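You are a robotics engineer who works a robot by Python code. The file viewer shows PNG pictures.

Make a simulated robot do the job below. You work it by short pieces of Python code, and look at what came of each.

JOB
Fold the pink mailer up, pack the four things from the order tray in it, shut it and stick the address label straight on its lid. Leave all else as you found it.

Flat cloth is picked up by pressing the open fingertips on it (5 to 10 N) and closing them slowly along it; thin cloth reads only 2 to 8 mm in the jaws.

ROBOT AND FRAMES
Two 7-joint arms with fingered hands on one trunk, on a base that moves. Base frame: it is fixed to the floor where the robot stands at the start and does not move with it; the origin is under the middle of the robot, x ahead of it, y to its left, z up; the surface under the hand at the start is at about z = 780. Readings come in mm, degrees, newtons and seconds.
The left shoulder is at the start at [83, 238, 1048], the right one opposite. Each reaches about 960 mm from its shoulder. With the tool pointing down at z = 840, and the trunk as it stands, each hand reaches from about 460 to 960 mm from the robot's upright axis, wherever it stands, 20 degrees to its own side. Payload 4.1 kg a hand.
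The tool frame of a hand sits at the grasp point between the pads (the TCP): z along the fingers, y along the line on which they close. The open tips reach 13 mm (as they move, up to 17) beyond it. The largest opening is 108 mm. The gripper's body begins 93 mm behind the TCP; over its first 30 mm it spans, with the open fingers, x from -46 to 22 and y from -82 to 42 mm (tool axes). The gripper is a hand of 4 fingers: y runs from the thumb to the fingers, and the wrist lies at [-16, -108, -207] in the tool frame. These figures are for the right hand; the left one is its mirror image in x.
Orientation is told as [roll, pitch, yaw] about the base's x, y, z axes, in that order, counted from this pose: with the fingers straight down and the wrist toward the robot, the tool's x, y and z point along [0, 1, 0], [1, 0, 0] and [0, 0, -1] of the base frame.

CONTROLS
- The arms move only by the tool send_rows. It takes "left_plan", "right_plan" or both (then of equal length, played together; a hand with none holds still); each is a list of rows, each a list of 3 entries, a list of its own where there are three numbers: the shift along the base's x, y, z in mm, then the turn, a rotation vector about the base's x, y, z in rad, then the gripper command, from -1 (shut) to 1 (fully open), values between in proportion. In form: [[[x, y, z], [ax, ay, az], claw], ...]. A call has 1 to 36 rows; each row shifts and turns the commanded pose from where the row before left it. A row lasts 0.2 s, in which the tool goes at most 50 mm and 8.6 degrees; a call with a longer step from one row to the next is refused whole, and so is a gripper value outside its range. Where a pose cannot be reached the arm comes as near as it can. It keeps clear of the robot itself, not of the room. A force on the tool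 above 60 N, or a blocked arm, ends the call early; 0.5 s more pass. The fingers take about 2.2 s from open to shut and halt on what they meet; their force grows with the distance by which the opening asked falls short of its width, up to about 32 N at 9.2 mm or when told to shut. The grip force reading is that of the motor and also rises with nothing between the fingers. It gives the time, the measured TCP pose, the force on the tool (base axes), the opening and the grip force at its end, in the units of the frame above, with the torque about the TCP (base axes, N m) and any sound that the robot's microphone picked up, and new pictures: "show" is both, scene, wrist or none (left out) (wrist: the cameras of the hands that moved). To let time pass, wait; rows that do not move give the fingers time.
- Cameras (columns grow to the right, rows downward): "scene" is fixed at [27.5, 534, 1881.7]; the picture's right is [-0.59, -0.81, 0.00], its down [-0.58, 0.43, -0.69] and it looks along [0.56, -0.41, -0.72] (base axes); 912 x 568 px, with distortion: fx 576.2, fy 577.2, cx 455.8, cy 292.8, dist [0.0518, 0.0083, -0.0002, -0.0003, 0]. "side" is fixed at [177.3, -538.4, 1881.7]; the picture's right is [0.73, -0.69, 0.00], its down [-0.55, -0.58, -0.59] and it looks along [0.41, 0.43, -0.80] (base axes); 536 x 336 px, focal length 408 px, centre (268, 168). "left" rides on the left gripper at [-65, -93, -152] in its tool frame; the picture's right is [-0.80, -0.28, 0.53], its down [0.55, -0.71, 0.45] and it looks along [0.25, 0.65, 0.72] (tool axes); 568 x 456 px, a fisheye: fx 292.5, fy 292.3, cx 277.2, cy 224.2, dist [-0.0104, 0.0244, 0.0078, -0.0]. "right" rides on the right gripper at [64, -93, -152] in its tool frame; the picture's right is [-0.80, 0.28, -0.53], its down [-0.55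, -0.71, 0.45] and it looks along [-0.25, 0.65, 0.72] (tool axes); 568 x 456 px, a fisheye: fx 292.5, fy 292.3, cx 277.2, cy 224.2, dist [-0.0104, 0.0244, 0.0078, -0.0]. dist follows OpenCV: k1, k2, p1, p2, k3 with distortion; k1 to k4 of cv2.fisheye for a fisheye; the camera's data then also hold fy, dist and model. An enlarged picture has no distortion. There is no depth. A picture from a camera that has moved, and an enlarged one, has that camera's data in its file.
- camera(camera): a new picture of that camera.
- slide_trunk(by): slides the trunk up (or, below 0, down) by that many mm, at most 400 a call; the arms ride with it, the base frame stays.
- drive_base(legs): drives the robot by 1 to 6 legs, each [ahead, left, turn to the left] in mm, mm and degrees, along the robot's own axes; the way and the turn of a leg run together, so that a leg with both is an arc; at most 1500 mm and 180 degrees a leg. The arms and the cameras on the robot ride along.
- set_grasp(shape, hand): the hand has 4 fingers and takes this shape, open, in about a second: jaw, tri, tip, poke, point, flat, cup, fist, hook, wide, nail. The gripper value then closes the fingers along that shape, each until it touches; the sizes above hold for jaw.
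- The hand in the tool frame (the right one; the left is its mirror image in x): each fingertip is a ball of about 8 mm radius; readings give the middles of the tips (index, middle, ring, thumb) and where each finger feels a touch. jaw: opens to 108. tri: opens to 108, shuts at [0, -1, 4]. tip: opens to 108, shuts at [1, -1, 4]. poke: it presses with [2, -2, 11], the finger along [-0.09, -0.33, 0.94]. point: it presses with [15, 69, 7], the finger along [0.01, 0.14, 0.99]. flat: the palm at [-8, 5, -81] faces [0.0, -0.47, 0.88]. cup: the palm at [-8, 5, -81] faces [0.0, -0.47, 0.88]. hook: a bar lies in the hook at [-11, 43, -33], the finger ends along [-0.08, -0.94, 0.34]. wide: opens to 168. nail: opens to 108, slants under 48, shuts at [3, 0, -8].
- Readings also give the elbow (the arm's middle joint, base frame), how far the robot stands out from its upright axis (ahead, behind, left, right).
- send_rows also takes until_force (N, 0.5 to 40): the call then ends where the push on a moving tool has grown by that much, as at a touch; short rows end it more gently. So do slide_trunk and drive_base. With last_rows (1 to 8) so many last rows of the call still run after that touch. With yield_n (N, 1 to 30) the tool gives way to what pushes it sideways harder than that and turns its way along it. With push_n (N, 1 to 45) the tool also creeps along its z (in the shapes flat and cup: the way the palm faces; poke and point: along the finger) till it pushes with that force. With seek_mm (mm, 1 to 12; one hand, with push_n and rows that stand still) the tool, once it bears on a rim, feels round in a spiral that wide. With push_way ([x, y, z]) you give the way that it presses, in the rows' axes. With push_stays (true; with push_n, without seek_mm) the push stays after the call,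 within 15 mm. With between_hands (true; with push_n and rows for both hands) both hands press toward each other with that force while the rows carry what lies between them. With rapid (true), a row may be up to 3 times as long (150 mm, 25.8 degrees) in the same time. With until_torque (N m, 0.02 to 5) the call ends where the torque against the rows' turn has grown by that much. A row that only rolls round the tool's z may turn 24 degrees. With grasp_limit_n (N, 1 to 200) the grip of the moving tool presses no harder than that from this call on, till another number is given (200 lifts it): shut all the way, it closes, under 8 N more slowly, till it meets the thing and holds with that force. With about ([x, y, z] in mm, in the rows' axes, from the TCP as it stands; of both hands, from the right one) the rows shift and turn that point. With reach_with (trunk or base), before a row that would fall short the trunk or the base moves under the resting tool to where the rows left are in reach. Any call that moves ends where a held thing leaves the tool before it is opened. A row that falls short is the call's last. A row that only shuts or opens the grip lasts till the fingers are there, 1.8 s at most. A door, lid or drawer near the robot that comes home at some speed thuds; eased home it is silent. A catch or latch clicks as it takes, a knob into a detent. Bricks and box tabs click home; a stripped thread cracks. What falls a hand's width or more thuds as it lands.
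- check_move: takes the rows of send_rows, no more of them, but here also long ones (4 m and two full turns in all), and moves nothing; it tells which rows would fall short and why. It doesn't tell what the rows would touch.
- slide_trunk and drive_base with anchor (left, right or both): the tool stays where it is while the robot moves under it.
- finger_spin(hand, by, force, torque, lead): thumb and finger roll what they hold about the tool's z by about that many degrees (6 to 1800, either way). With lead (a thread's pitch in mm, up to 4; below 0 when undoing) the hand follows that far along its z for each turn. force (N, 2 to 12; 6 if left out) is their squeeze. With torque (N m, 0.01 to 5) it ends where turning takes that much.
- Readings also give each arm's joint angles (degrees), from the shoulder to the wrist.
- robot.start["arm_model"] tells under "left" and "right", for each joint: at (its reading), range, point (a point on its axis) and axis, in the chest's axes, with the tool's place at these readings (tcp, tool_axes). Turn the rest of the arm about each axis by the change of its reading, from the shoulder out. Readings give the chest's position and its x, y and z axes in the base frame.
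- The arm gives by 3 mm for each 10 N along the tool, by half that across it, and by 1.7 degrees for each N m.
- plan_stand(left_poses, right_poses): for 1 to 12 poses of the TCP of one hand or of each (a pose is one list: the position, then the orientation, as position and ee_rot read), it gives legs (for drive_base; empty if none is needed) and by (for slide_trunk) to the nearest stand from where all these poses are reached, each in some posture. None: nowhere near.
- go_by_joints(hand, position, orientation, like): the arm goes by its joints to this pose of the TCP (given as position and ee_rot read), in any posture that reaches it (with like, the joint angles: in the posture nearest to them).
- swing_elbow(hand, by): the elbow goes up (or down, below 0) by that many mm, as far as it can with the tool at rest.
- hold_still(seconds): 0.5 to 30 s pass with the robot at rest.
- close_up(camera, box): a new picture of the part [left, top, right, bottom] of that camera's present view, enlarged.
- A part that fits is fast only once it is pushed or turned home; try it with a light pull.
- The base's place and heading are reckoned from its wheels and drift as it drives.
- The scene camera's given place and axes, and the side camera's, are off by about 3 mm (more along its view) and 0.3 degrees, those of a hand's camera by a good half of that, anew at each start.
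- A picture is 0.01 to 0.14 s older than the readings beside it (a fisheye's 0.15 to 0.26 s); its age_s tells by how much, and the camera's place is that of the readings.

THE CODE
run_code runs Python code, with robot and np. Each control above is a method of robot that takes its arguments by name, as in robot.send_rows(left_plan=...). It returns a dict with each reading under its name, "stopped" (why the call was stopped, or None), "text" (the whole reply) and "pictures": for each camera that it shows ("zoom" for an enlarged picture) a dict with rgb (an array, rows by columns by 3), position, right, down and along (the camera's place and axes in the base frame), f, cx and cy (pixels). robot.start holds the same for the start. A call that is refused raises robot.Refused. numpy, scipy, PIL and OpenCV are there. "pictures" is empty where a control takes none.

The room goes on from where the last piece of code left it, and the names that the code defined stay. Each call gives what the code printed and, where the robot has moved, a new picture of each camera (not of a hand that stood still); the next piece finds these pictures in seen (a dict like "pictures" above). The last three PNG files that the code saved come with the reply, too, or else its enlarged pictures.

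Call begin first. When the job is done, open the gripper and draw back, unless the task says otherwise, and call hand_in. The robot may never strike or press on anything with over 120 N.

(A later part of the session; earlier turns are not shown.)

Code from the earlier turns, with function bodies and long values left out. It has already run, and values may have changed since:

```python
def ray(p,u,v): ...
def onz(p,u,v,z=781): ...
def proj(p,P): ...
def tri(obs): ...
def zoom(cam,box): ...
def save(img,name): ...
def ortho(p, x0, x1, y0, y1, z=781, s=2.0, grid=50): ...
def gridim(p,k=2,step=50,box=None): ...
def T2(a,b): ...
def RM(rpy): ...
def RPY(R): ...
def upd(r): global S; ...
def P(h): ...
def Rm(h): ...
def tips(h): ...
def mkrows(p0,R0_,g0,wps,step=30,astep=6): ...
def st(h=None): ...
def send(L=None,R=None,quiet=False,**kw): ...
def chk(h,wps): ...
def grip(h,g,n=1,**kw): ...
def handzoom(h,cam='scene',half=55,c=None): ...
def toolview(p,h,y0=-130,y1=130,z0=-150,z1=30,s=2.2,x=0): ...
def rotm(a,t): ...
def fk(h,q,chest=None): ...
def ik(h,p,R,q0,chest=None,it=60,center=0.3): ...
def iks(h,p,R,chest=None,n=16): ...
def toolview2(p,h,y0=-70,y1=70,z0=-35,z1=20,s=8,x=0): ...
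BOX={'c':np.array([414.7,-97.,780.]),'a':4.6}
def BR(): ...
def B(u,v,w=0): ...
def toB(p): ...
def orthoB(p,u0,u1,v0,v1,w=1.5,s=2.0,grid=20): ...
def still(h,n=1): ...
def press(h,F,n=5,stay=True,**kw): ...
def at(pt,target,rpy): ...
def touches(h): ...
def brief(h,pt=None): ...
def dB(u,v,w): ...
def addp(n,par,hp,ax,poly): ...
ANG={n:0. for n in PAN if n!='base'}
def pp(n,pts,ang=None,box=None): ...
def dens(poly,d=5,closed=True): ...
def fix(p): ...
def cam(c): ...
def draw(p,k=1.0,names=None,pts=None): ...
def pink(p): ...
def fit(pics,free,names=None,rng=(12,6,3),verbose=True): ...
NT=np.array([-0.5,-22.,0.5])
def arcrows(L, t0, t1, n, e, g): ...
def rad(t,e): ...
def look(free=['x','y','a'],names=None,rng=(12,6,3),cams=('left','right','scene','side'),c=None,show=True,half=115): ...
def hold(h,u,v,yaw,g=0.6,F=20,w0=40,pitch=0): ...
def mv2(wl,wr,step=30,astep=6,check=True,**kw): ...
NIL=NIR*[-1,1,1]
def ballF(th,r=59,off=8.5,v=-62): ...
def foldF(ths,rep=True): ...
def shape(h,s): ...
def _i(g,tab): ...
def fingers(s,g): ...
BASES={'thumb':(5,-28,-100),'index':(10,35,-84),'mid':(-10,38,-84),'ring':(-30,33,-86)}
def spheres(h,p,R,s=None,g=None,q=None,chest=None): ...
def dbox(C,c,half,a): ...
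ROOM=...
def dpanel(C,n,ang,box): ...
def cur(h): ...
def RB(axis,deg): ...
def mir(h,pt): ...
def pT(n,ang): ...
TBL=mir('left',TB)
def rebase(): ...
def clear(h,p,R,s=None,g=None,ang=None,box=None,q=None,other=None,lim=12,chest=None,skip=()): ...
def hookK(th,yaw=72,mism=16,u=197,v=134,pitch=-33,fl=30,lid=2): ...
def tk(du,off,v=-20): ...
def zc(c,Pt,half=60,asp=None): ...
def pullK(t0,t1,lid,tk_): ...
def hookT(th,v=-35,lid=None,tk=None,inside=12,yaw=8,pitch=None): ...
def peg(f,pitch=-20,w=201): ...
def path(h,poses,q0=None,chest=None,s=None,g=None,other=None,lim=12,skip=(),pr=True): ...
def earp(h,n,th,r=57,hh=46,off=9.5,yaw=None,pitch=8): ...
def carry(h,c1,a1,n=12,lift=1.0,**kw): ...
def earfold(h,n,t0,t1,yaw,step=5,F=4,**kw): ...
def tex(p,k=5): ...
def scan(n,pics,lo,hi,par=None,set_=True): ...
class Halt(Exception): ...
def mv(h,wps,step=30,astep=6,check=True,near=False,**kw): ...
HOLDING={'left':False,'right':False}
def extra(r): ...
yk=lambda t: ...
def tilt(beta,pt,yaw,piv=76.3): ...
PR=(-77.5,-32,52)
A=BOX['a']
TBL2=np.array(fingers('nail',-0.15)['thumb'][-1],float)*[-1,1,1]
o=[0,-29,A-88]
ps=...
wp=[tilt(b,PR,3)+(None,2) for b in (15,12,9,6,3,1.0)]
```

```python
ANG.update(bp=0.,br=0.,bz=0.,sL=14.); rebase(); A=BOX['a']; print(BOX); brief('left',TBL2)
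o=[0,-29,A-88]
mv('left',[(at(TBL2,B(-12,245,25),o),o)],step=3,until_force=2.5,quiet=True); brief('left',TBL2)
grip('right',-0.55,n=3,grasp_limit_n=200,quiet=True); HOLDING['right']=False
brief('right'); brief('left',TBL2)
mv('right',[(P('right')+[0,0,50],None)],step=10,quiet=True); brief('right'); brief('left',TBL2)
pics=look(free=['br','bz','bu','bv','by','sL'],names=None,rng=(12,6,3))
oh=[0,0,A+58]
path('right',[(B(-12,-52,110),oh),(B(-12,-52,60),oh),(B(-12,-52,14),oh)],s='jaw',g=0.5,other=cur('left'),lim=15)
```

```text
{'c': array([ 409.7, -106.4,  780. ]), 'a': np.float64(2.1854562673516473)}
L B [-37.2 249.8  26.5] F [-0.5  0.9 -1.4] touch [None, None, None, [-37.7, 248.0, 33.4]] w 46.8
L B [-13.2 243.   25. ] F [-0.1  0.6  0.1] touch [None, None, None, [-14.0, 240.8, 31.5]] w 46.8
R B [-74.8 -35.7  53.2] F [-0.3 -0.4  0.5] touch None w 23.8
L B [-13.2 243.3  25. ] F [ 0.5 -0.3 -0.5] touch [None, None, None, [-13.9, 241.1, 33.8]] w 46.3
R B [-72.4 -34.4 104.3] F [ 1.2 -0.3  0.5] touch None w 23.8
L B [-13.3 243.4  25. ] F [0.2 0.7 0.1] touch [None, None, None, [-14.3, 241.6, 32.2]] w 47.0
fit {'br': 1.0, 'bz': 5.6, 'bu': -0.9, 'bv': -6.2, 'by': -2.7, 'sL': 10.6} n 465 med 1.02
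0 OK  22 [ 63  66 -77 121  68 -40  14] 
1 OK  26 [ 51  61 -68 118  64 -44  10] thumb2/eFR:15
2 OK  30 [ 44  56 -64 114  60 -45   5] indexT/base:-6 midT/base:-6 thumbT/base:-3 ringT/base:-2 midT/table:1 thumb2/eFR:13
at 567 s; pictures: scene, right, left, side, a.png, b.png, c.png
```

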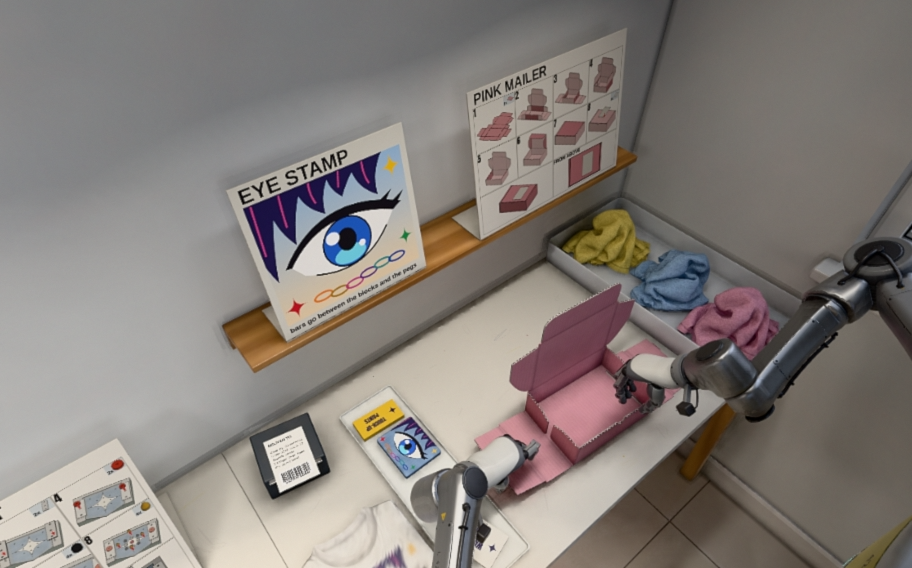

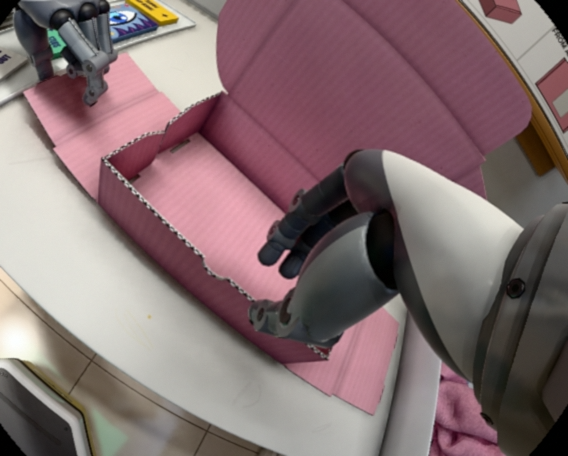

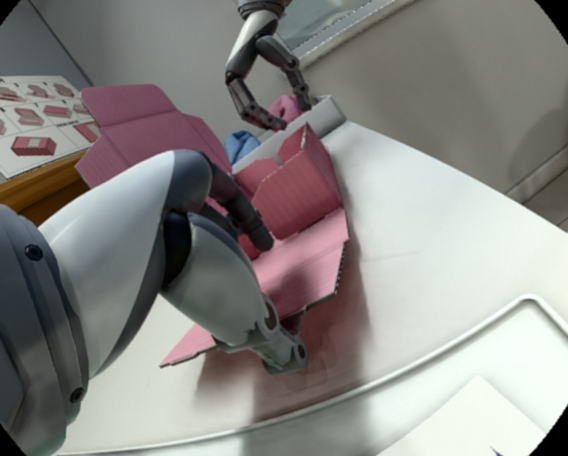

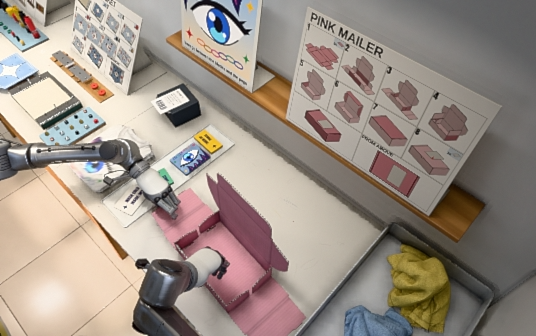

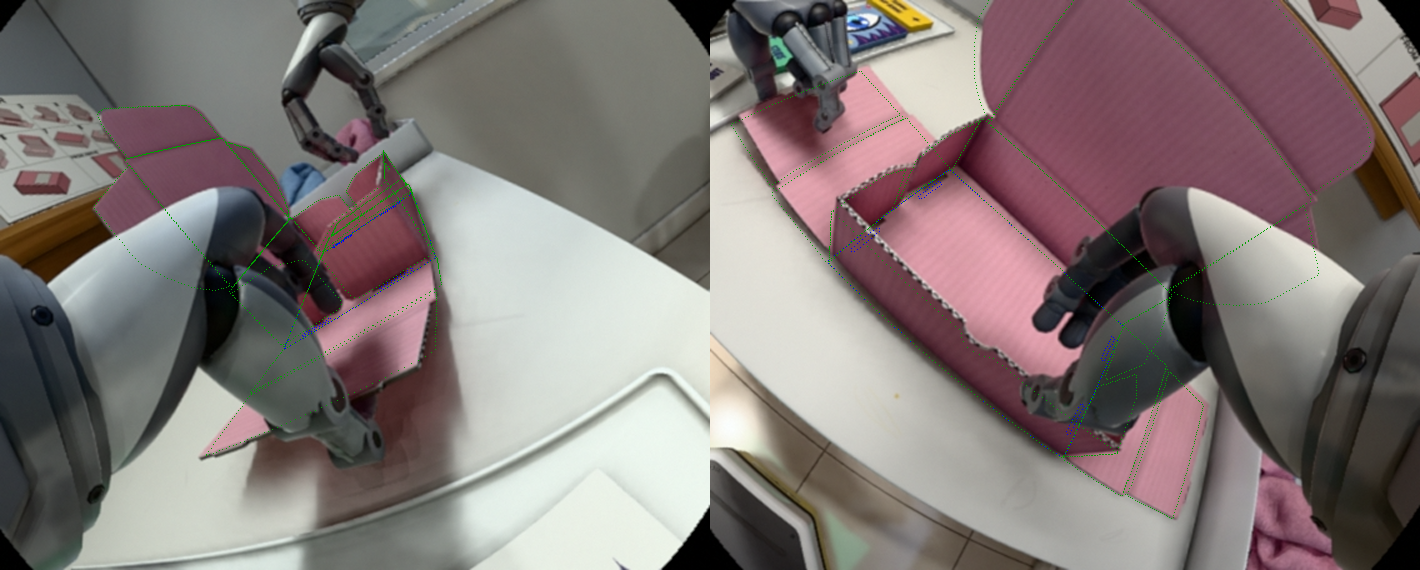

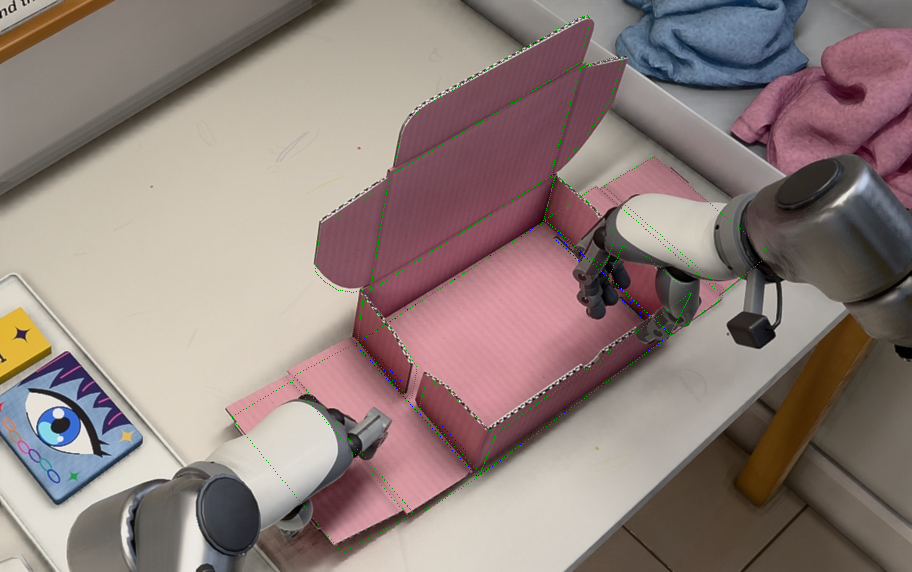

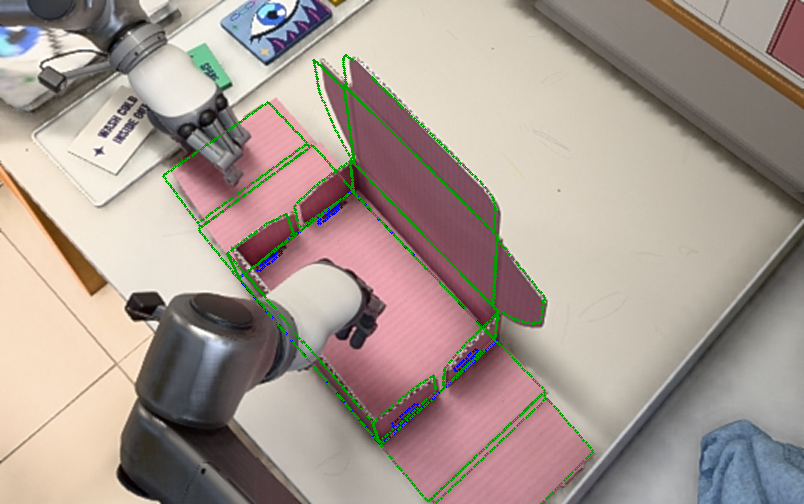

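```python
ANG.update(bp=0.,br=0.,bz=0.,sL=14.,bv=-3.); rebase(); A=BOX['a']; print(BOX)
oh=[0,0,A+58]
mv('right',[(B(-35,-45,125),None,-0.3),(B(-12,-52,115),oh,0.5)],quiet=True)
mv('right',[(B(-12,-52,36),oh,0.5)],quiet=True,step=15)
mv('right',[(B(-12,-52,8),oh)],step=4,until_force=6,quiet=True); brief('right')
press('right',26,quiet=True); brief('right'); brief('left',TBL2)
pics=look(free=['x','y','a','sL'],names=None,rng=(12,6,3))
print(BOX,ANG); brief('left',TBL2)
```

```text
{'c': array([ 408.8, -109.4,  780. ]), 'a': np.float64(-0.5616046704248769)}
   >> stopped in row 7 (right hand): the force on the tool changed by as much as was asked; the commanded pose now lies on the row's line, as far along as the tool got
R B [-12.1 -52.8  14.9] F [-1.  -0.5  1.9] touch [None, [24.0, -18.1, 2.0], None, None] w 79.1
R B [-10.4 -50.8  13.9] F [-2.5 -1.5 26.3] touch [None, [22.1, -17.6, 2.2], None, [-38.1, -99.1, 3.2]] w 79.1
L B [-25.  246.9  25.1] F [-0.9 -0.2 -0.1] touch [None, None, None, [-25.2, 243.5, 32.0]] w 47.0
fit {'x': 412.4, 'y': -115.2, 'a': -1.7, 'sL': 14.7} n 674 med 1.01
{'c': array([ 412.4, -115.2,  780. ]), 'a': np.float64(-1.6855229350864211)} {'F': np.float64(88.52654487591292), 'K': np.float64(87.472442777171), 'lid': np.float64(1.4039779627489941), 'tuck': 0, 'eFL': 88.5, 'eKL': 87.5, 'sL': np.float64(14.74567529080513), 'tL': 0.0, 'iL': 0.0, 'fL': np.float64(-6.817555957895915), 'eFR': 89.5, 'eKR': 87.5, 'sR': 0, 'tR': 0.0, 'iR': 0.0, 'fR': np.float64(-0.38236384353742264), 'bp': 0.0, 'br': 0.0, 'bz': 0.0, 'bu': 0.0, 'bv': 0.0, 'by': 0.0}
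L B [-33.6 252.   25.1] F [-0.9 -0.2 -0.1] touch [None, None, None, [-33.7, 248.6, 32.0]] w 47.0
at 575 s; pictures: scene, right, side, a.png, b.png, c.png
```

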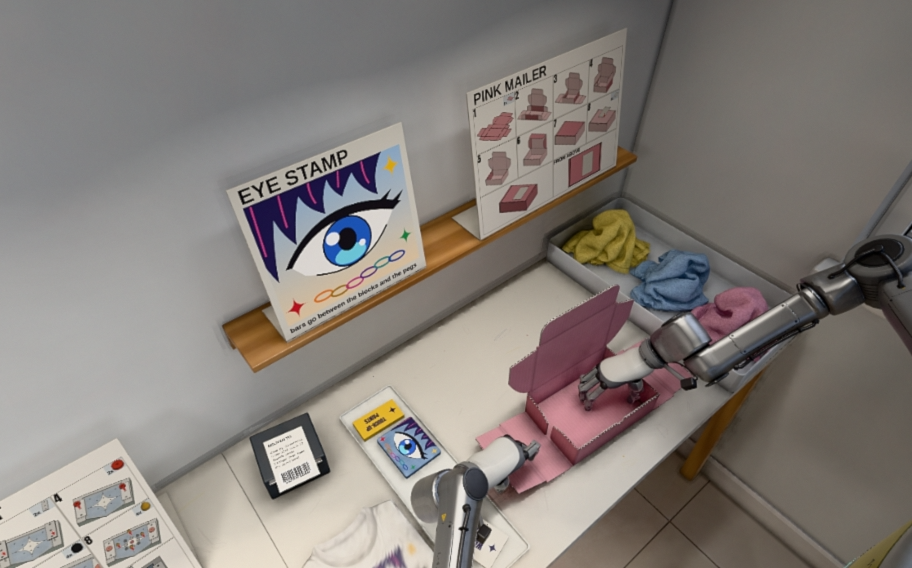

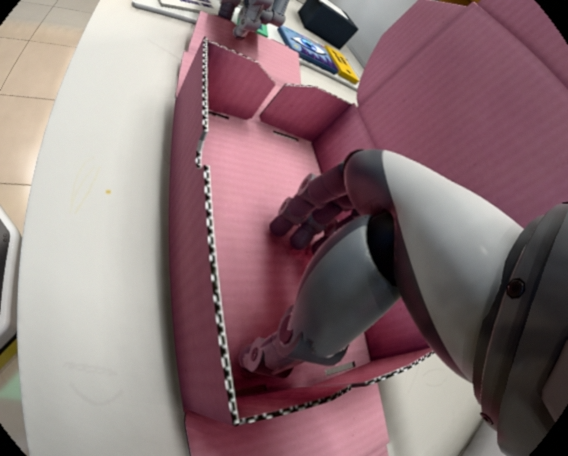

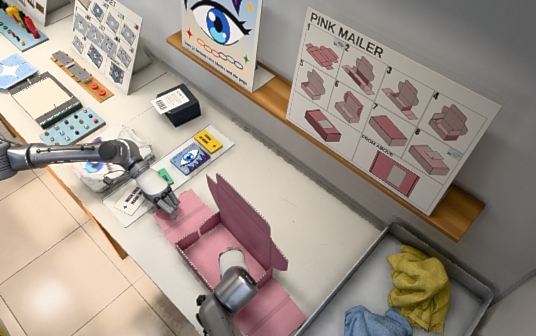

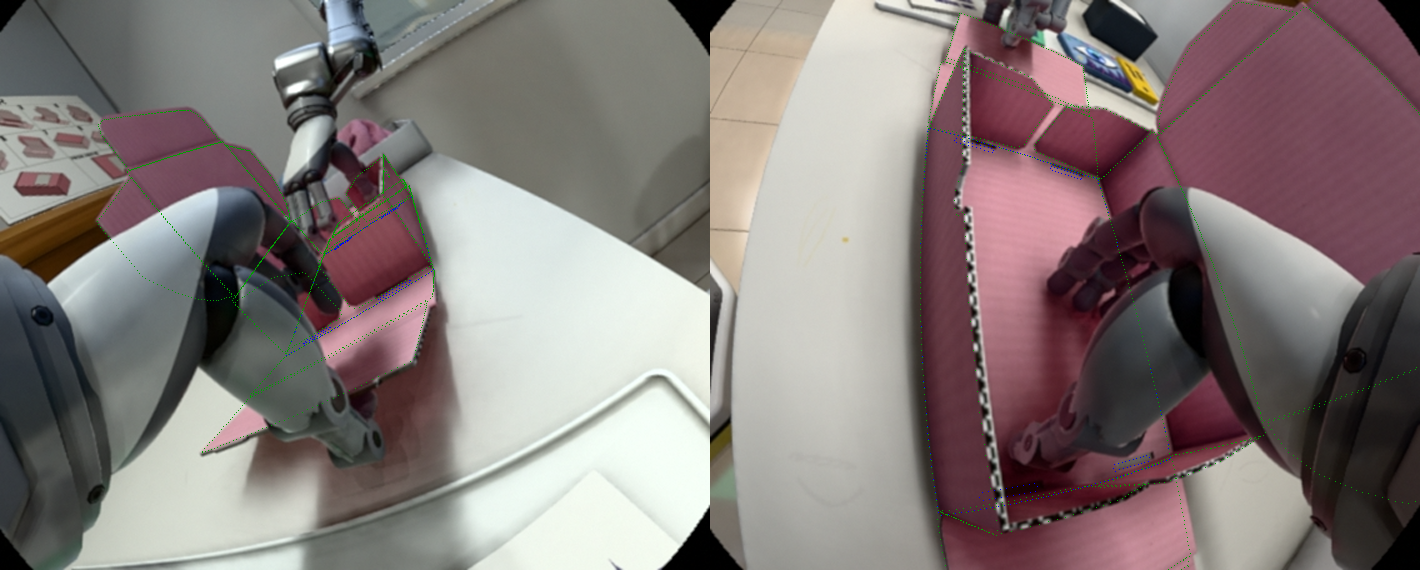

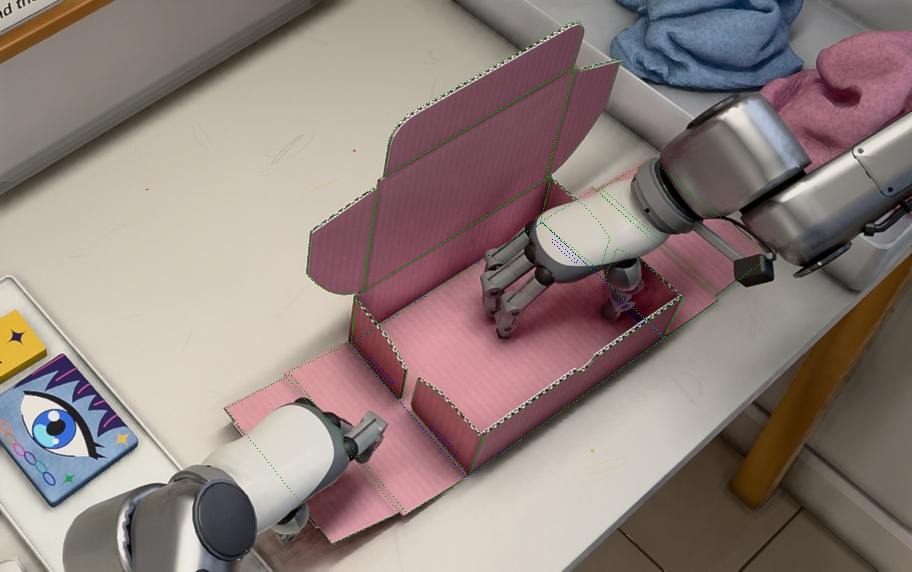

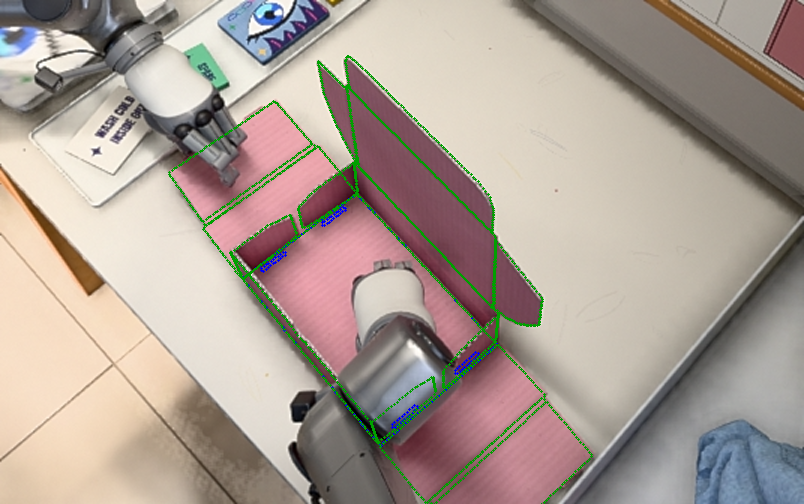

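```python
A=BOX['a']
def sball(sg,phi,r=125,u=-8,off=9.3):
    f=np.radians(phi); return B(u,sg*(117+r*np.cos(f)+off*np.sin(f)),0.8+r*np.sin(f)-off*np.cos(f))
def iball(sg,psi,r=54,u=-8,off=9.3,H=(116,72.5)):
    f=np.radians(psi); return B(u,sg*(H[0]-r*np.sin(f)+off*np.cos(f)),H[1]+r*np.cos(f)+off*np.sin(f))
o=[0,-29,A-90]
ps=[(at(TBL2,sball(1,f,r,u),o),o,{'sL':f}) for f,r,u in ((17,131,-30),(22,128,-24),(30,126,-18),(40,125,-12),(50,125,-10),(60,125,-10),(75,125,-10),(90,125,-10))]
ps+=[(at(TBL2,iball(1,f,u=-10),o),o,{'sL':90,'tL':f/2,'iL':f/2}) for f in (20,40,60,80)]
path('left',ps,s='nail',g=-0.15,other=cur('right'),lim=10)
r=mv('left',[p[:2] for p in ps[:6]],step=5,until_force=7,quiet=True); brief('left',TBL2); brief('right')
ANG.update(sL=50,tL=10,iL=10)
pics=look(free=['sL','tL','iL'],names=['sL','tL','iL'],rng=(20,10,5,3))
```

```text
0 OK  46 [ 28  37 -26  98 102 -67 -61] thumbT/iL:1
1 OK  46 [ 29  36 -25  98 101 -68 -59] thumbT/iL:1
2 OK  45 [ 31  36 -26  98 101 -68 -57] thumbT/iL:1
3 OK  44 [ 33  35 -26  99 101 -68 -54] thumbT/iL:1
4 OK  43 [ 35  35 -27 101 100 -67 -51] thumbT/iL:0
5 OK  42 [ 36  35 -28 102  99 -65 -48] thumbT/iL:0
6 OK  40 [ 39  33 -31 103  97 -63 -44] thumbT/iL:0
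7 OK  40 [ 41  31 -34 103  94 -61 -41] thumbT/iL:0
8 OK  41 [ 42  30 -36 103  93 -59 -40] thumbT/iL:-1
9 OK  42 [ 43  29 -37 102  91 -58 -39] thumbT/iL:-2
10 OK  43 [ 43  27 -39 100  90 -56 -40] thumbT/iL:-2
11 OK  45 [ 43  26 -40  99  89 -55 -41] thumb2/iL:-3 indexT/OTHER.index0+10:4
L B [-10.3 188.6 103.6] F [0.1 1.  0.2] touch [None, None, None, [-10.5, 180.8, 106.3]] w 47.0
R B [-14.5 -47.1  15.8] F [-5.6 -5.4 26.3] touch [None, [19.3, -10.2, 3.9], None, [-40.6, -94.7, 2.6]] w 80.6
fit {'sL': 54.2, 'tL': 15.4, 'iL': -1.4} n 170 med 0.57
at 581 s; pictures: scene, left, side, a.png, b.png, c.png
```

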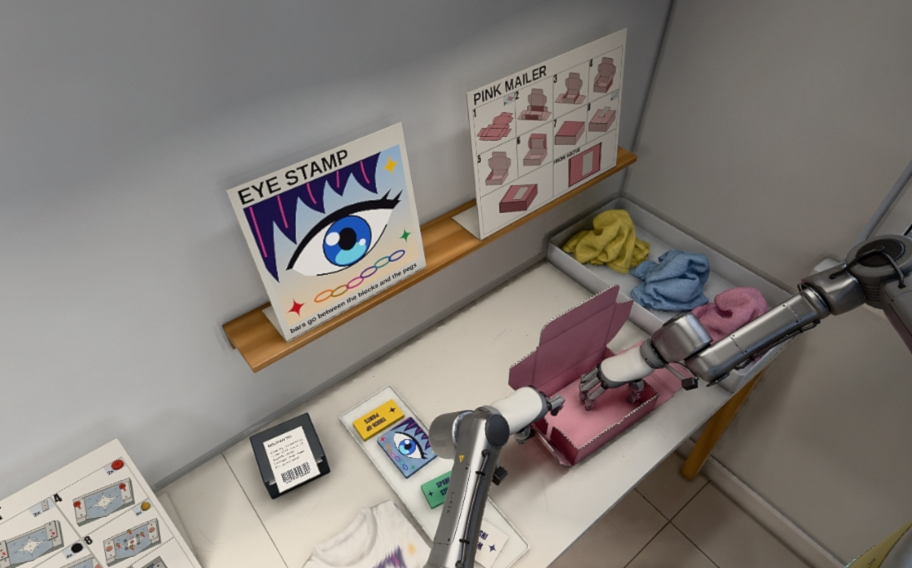

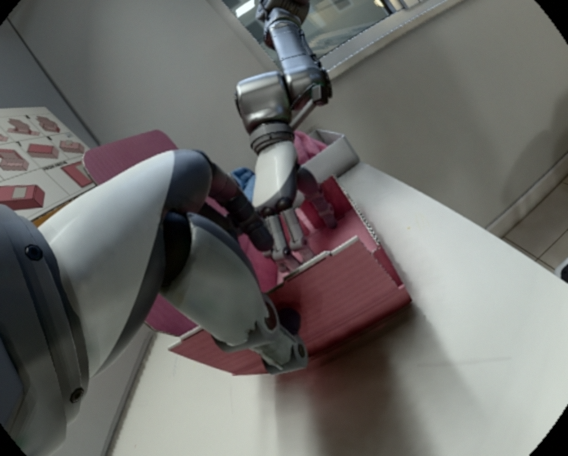

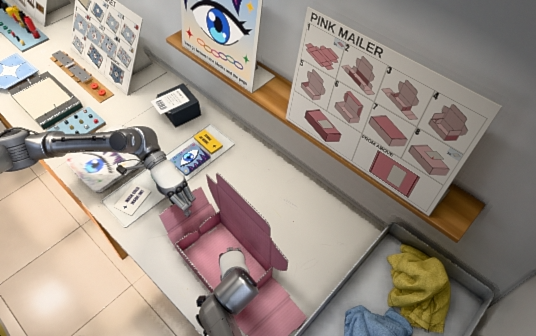

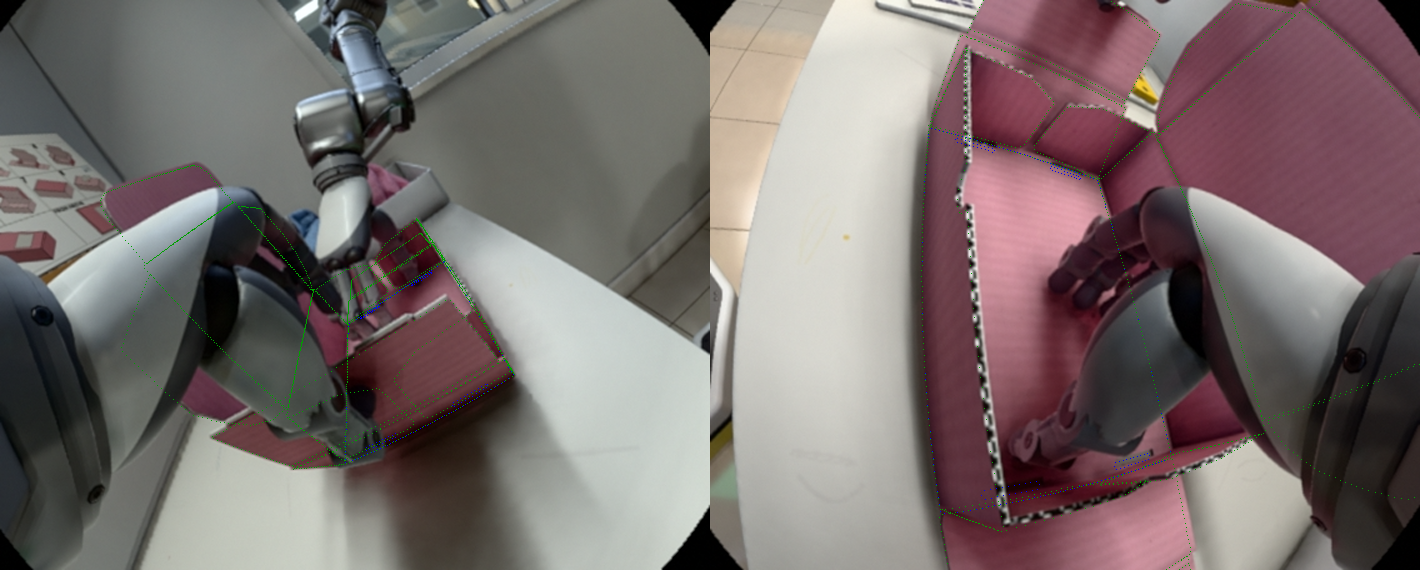

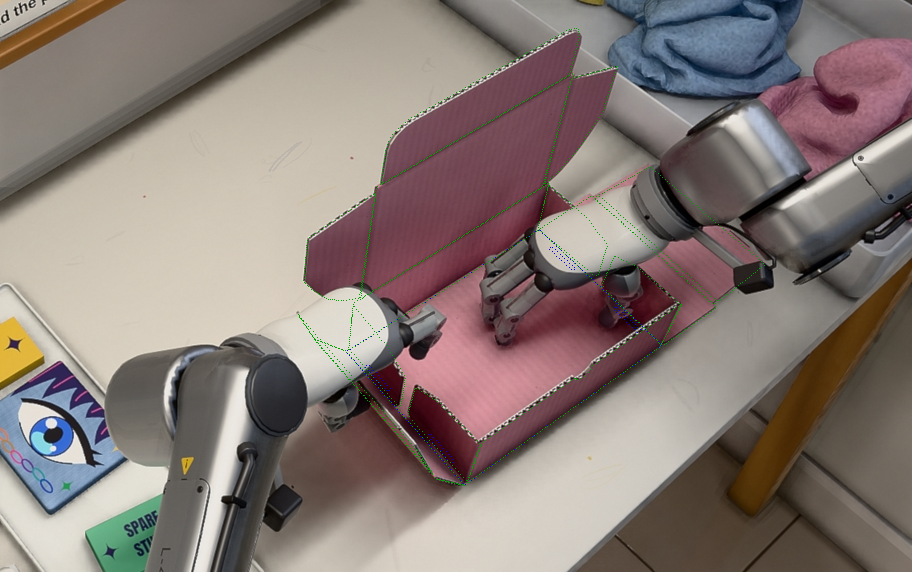

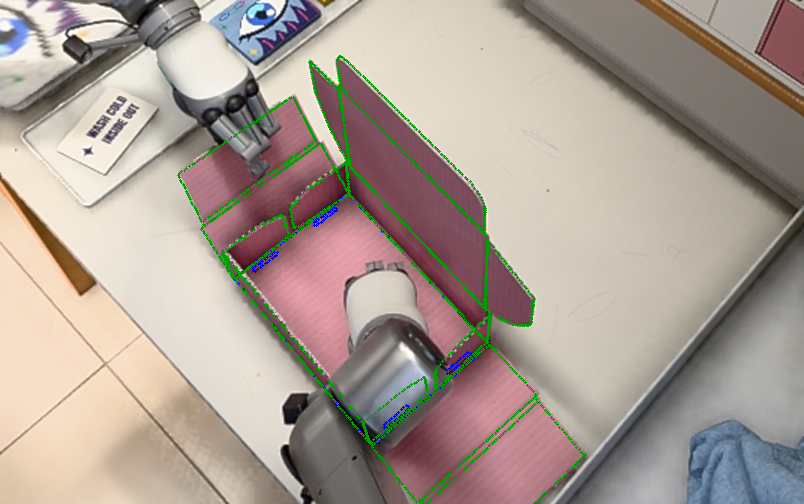

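```python
r=mv('left',[p[:2] for p in ps[6:8]],step=5,until_force=7,quiet=True); brief('left',TBL2)
for p in ps[8:11]:
    r=mv('left',[p[:2]],step=4,until_force=7,quiet=True); brief('left',TBL2)
    if r['stopped']: break
ANG.update(sL=90,tL=35,iL=25)
pics=look(free=['sL','tL','iL'],names=['sL','tL','iL'],rng=(20,10,5,3),c=B(0,80,60),half=70)
```

```text
L B [ -9.1 123.8 127.8] F [0.4 1.  0.1] touch [None, None, None, [-4.1, 115.1, 124.1]] w 45.7
L B [ -9.9 107.2 124.1] F [-0.8  2.  -0.1] touch [None, None, None, [-6.2, 99.1, 118.6]] w 46.0
L B [ -9.5  88.8 120.9] F [0.1 2.3 1.9] touch [None, None, None, [-15.0, 81.0, 115.4]] w 45.3
L B [ -9.4  73.  107.9] F [0.3 0.8 1.7] touch [None, None, None, [-15.1, 64.5, 101.2]] w 45.3
fit {'sL': 88.7, 'tL': 30.7, 'iL': 35.2} n 61 med 0.83
at 589 s; pictures: scene, left, side, a.png, b.png, c.png
```

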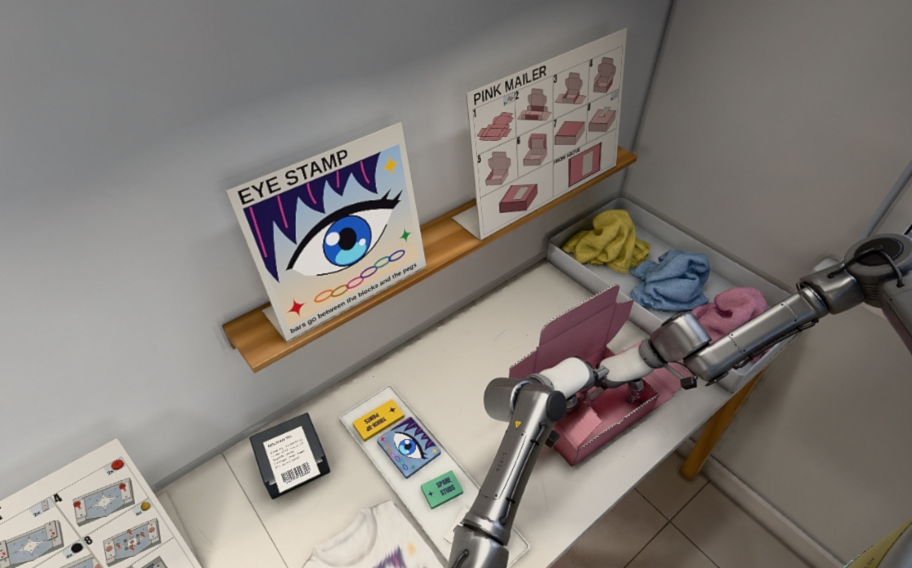

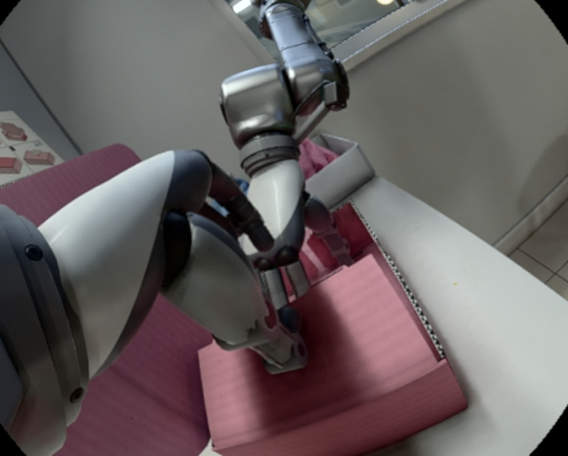

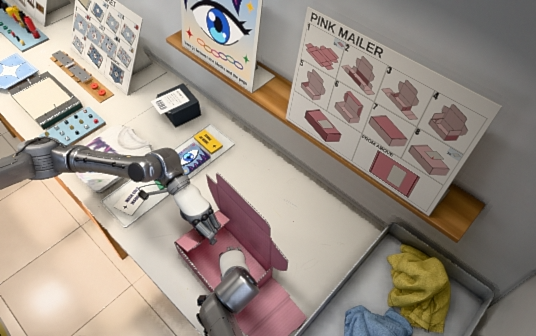

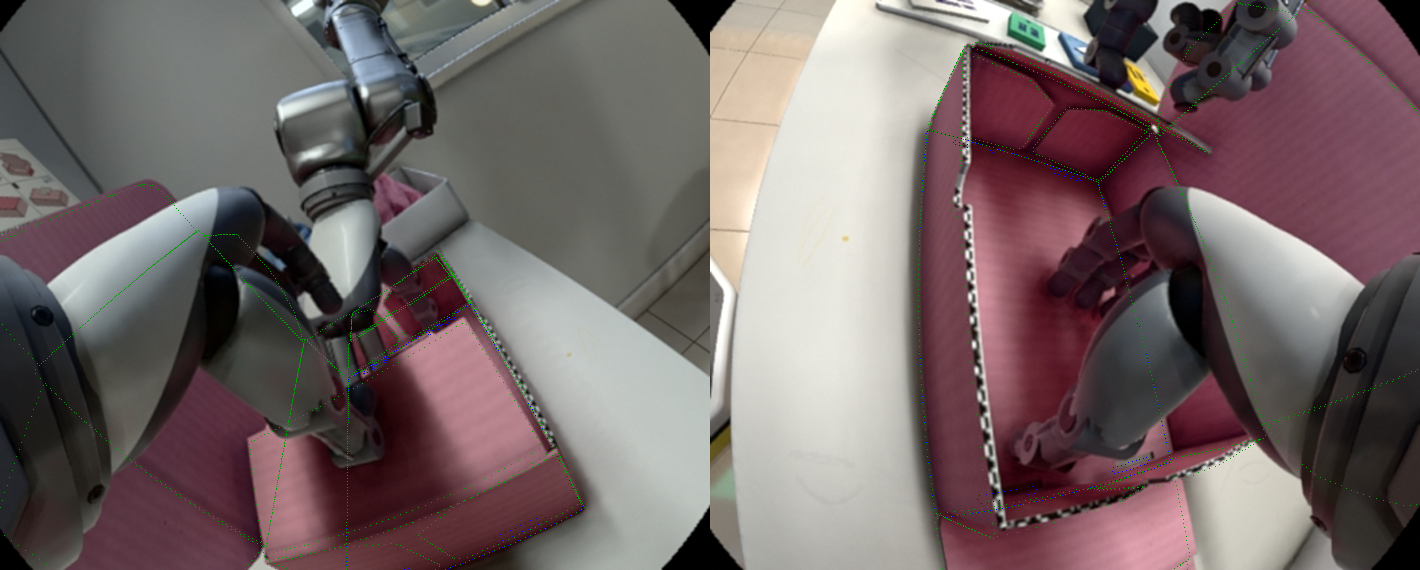

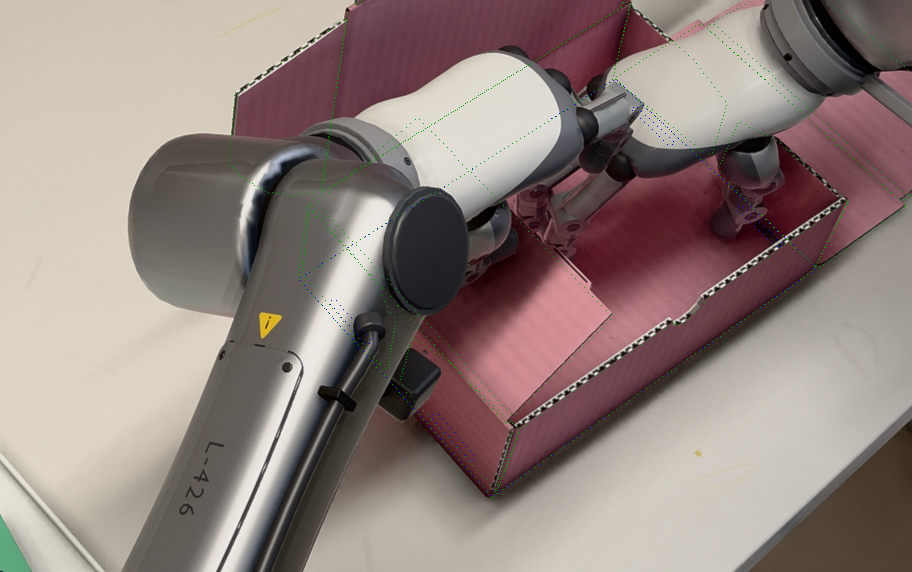

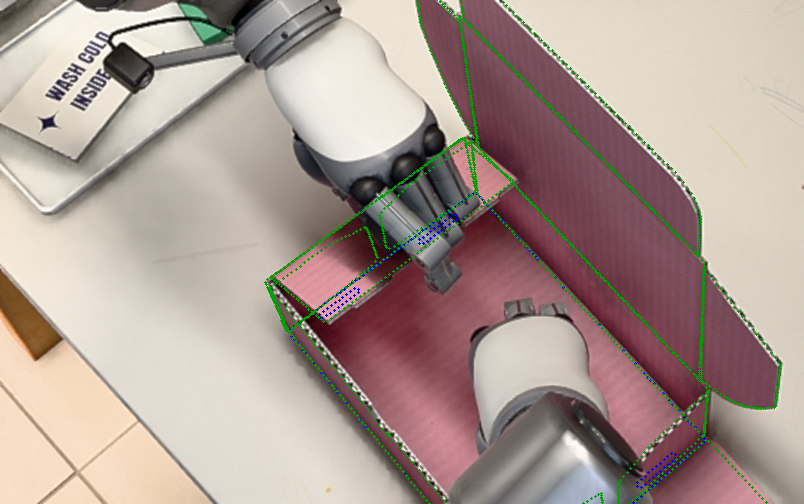

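```python
back=[ps[9],ps[8],ps[7],ps[6],ps[5],ps[4]]
for p in back:
    r=mv('left',[p[:2]],step=8,quiet=True); brief('left',TBL2)
    if touches('left') is None: break
ANG.update(sL=60,tL=8,iL=5)
pics=look(free=['sL','tL','iL'],names=['sL','tL','iL'],rng=(30,20,10,5,3),c=B(0,120,60),half=70)
```

```text
L B [-11.6  89.2 119.5] F [0.4 1.4 1.1] touch [None, None, None, [-16.3, 83.0, 113.1]] w 46.0
L B [-10.2 105.1 125.9] F [-0.4  0.6 -0.3] touch [None, None, None, [-12.0, 97.3, 120.0]] w 46.0
L B [ -9.  125.5 126.3] F [0.7 0.2 0.2] touch None w 45.7
fit {'sL': 62.5, 'tL': 248.8, 'iL': -120.8} n 114 med 0.73
at 593 s; pictures: scene, left, side, a.png, b.png, c.png
```

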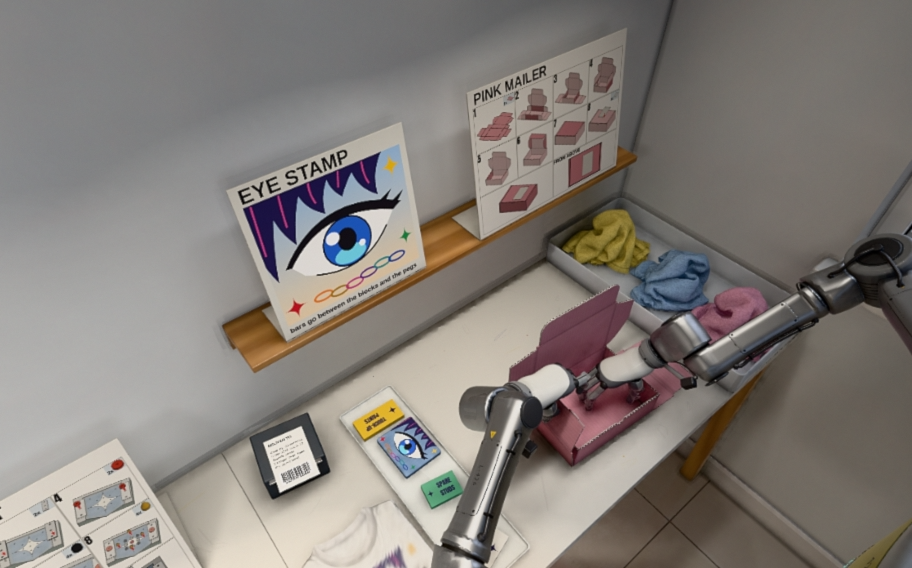

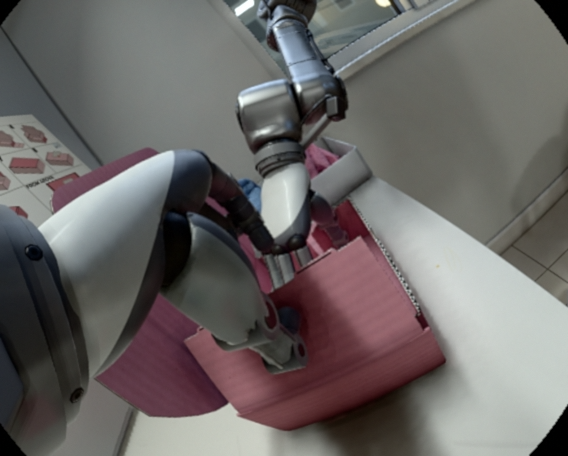

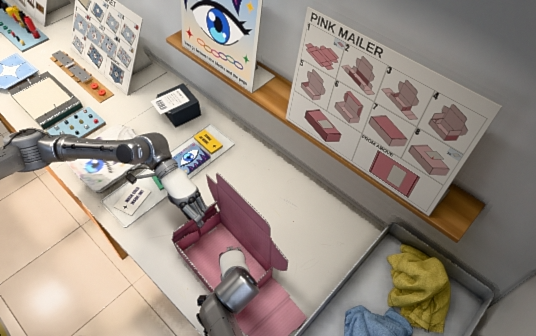

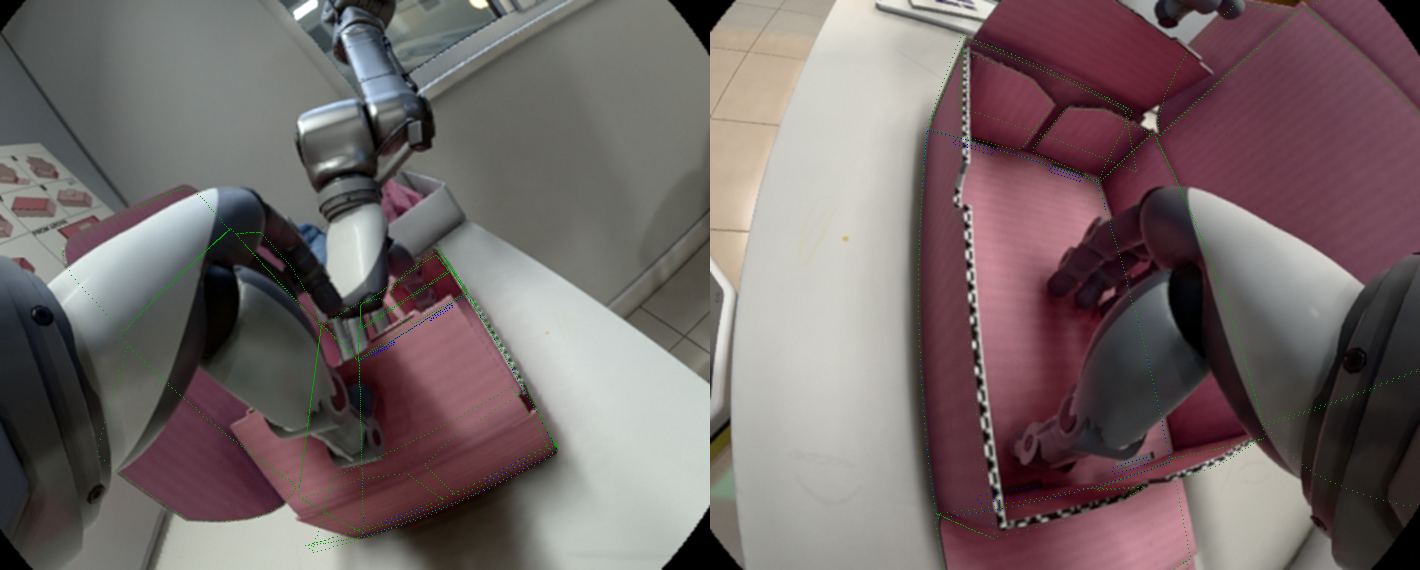

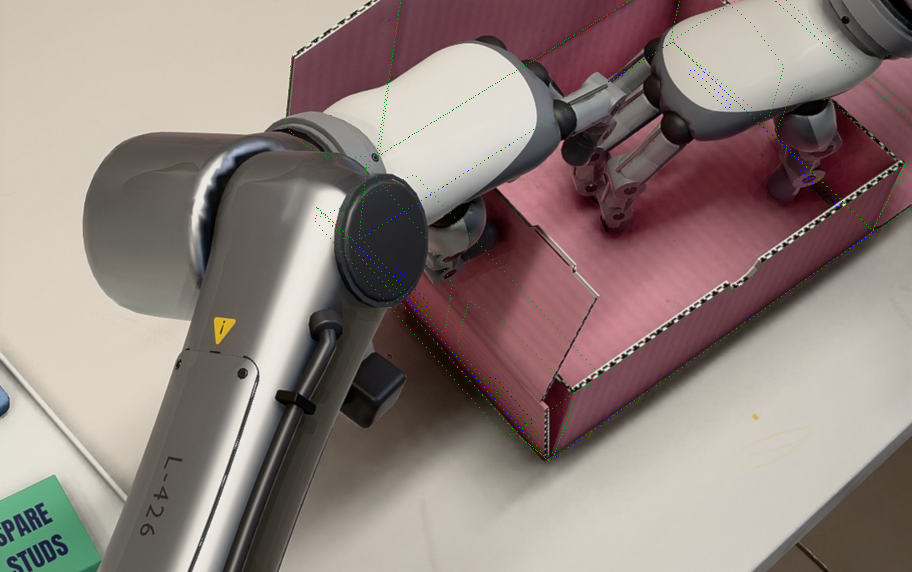

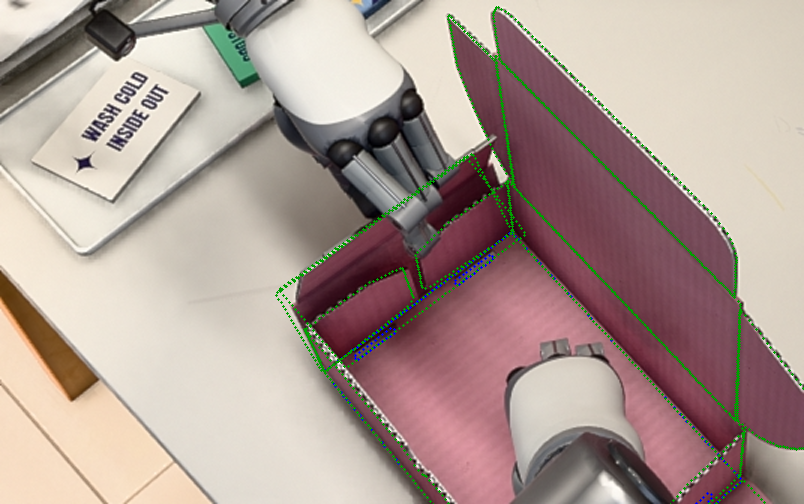

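```python
ANG.update(sL=75,tL=25,iL=20)
mv('left',[(at(TBL2,B(-10,135,150),o),o),(at(TBL2,B(-10,190,170),o),o)],step=12,quiet=True); brief('left',TBL2)
shape('left','jaw'); grip('left',0.2,n=2,quiet=True)
pics=look(free=['sL','iL'],names=['sL','tL','iL'],rng=(14,8,5,3),c=B(0,120,60),half=70)
print(ANG)
print(fingers('jaw',0.2), fingers('jaw',-0.4), fingers('jaw',-0.8),BASES)
```

```text
L B [-10.3 191.8 169. ] F [0.2 0.4 0.5] touch None w 45.9
fit {'sL': 72.5, 'iL': -13.6} n 87 med 0.44
{'F': np.float64(88.52654487591292), 'K': np.float64(87.472442777171), 'lid': np.float64(1.4039779627489941), 'tuck': 0, 'eFL': 88.5, 'eKL': 87.5, 'sL': np.float64(72.49763776971719), 'tL': 25, 'iL': np.float64(-13.556508955139902), 'fL': np.float64(-6.817555957895915), 'eFR': 89.5, 'eKR': 87.5, 'sR': 0, 'tR': 0.0, 'iR': 0.0, 'fR': np.float64(-0.38236384353742264), 'bp': 0.0, 'br': 0.0, 'bz': 0.0, 'bu': 0.0, 'bv': 0.0, 'by': 0.0}
{'mid': array([[-10. ,  61. , -36.2],
       [-10. ,  54.6,  -6. ],
       [-10. ,  40.4,   4.8]]), 'ring': array([[-29. ,  55.2, -41. ],
       [-28. ,  51.6, -11. ],
       [-28. ,  41.2,   0. ]]), 'thumb': array([[ -3.2, -46.2, -52. ],
       [ -4.4, -45.8, -15.4],
       [ -4.6, -40.2,   2.8]]), 'index': array([[  9. ,  47.2, -35.2],
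       [  9. ,  45.8,  -8.4],
       [  9. ,  40.4,   4.8]])} {'mid': array([[-10. ,  53. , -33. ],
       [-10. ,  41.4,  -4.2],
       [-10. ,  24.2,   4.6]]), 'ring': array([[-29. ,  47.6, -38.4],
       [-28. ,  38.4,  -9.2],
       [-28. ,  24.8,   0. ]]), 'thumb': array([[ -1.8, -41.2, -50.8],
       [ -2. , -33.8, -15. ],
       [ -2. , -24.2,   2.6]]), 'index': array([[  9. ,  40.2, -34.6],
       [  8.6,  33.4,  -8. ],
       [  8.6,  24.2,   4.6]])} {'mid': array([[-10. ,  47. , -31. ],
       [-10. ,  31.8,  -3.4],
       [-10. ,  13.4,   4.2]]), 'ring': array([[-29. ,  41.2, -36.8],
       [-28. ,  28.8,  -8.4],
       [-28. ,  13.6,   0. ]]), 'thumb': array([[ -0.6, -36.4, -49.6],
       [  0. , -24.6, -15. ],
       [  0. , -13.4,   2.2]]), 'index': array([[  9. ,  33.4, -34.2],
       [  8.2,  23.8,  -8. ],
       [  8.2,  13.4,   4.2]])} {'thumb': (5, -28, -100), 'index': (10, 35, -84), 'mid': (-10, 38, -84), 'ring': (-30, 33, -86)}
at 597 s; pictures: scene, left, side, a.png, b.png, c.png
```

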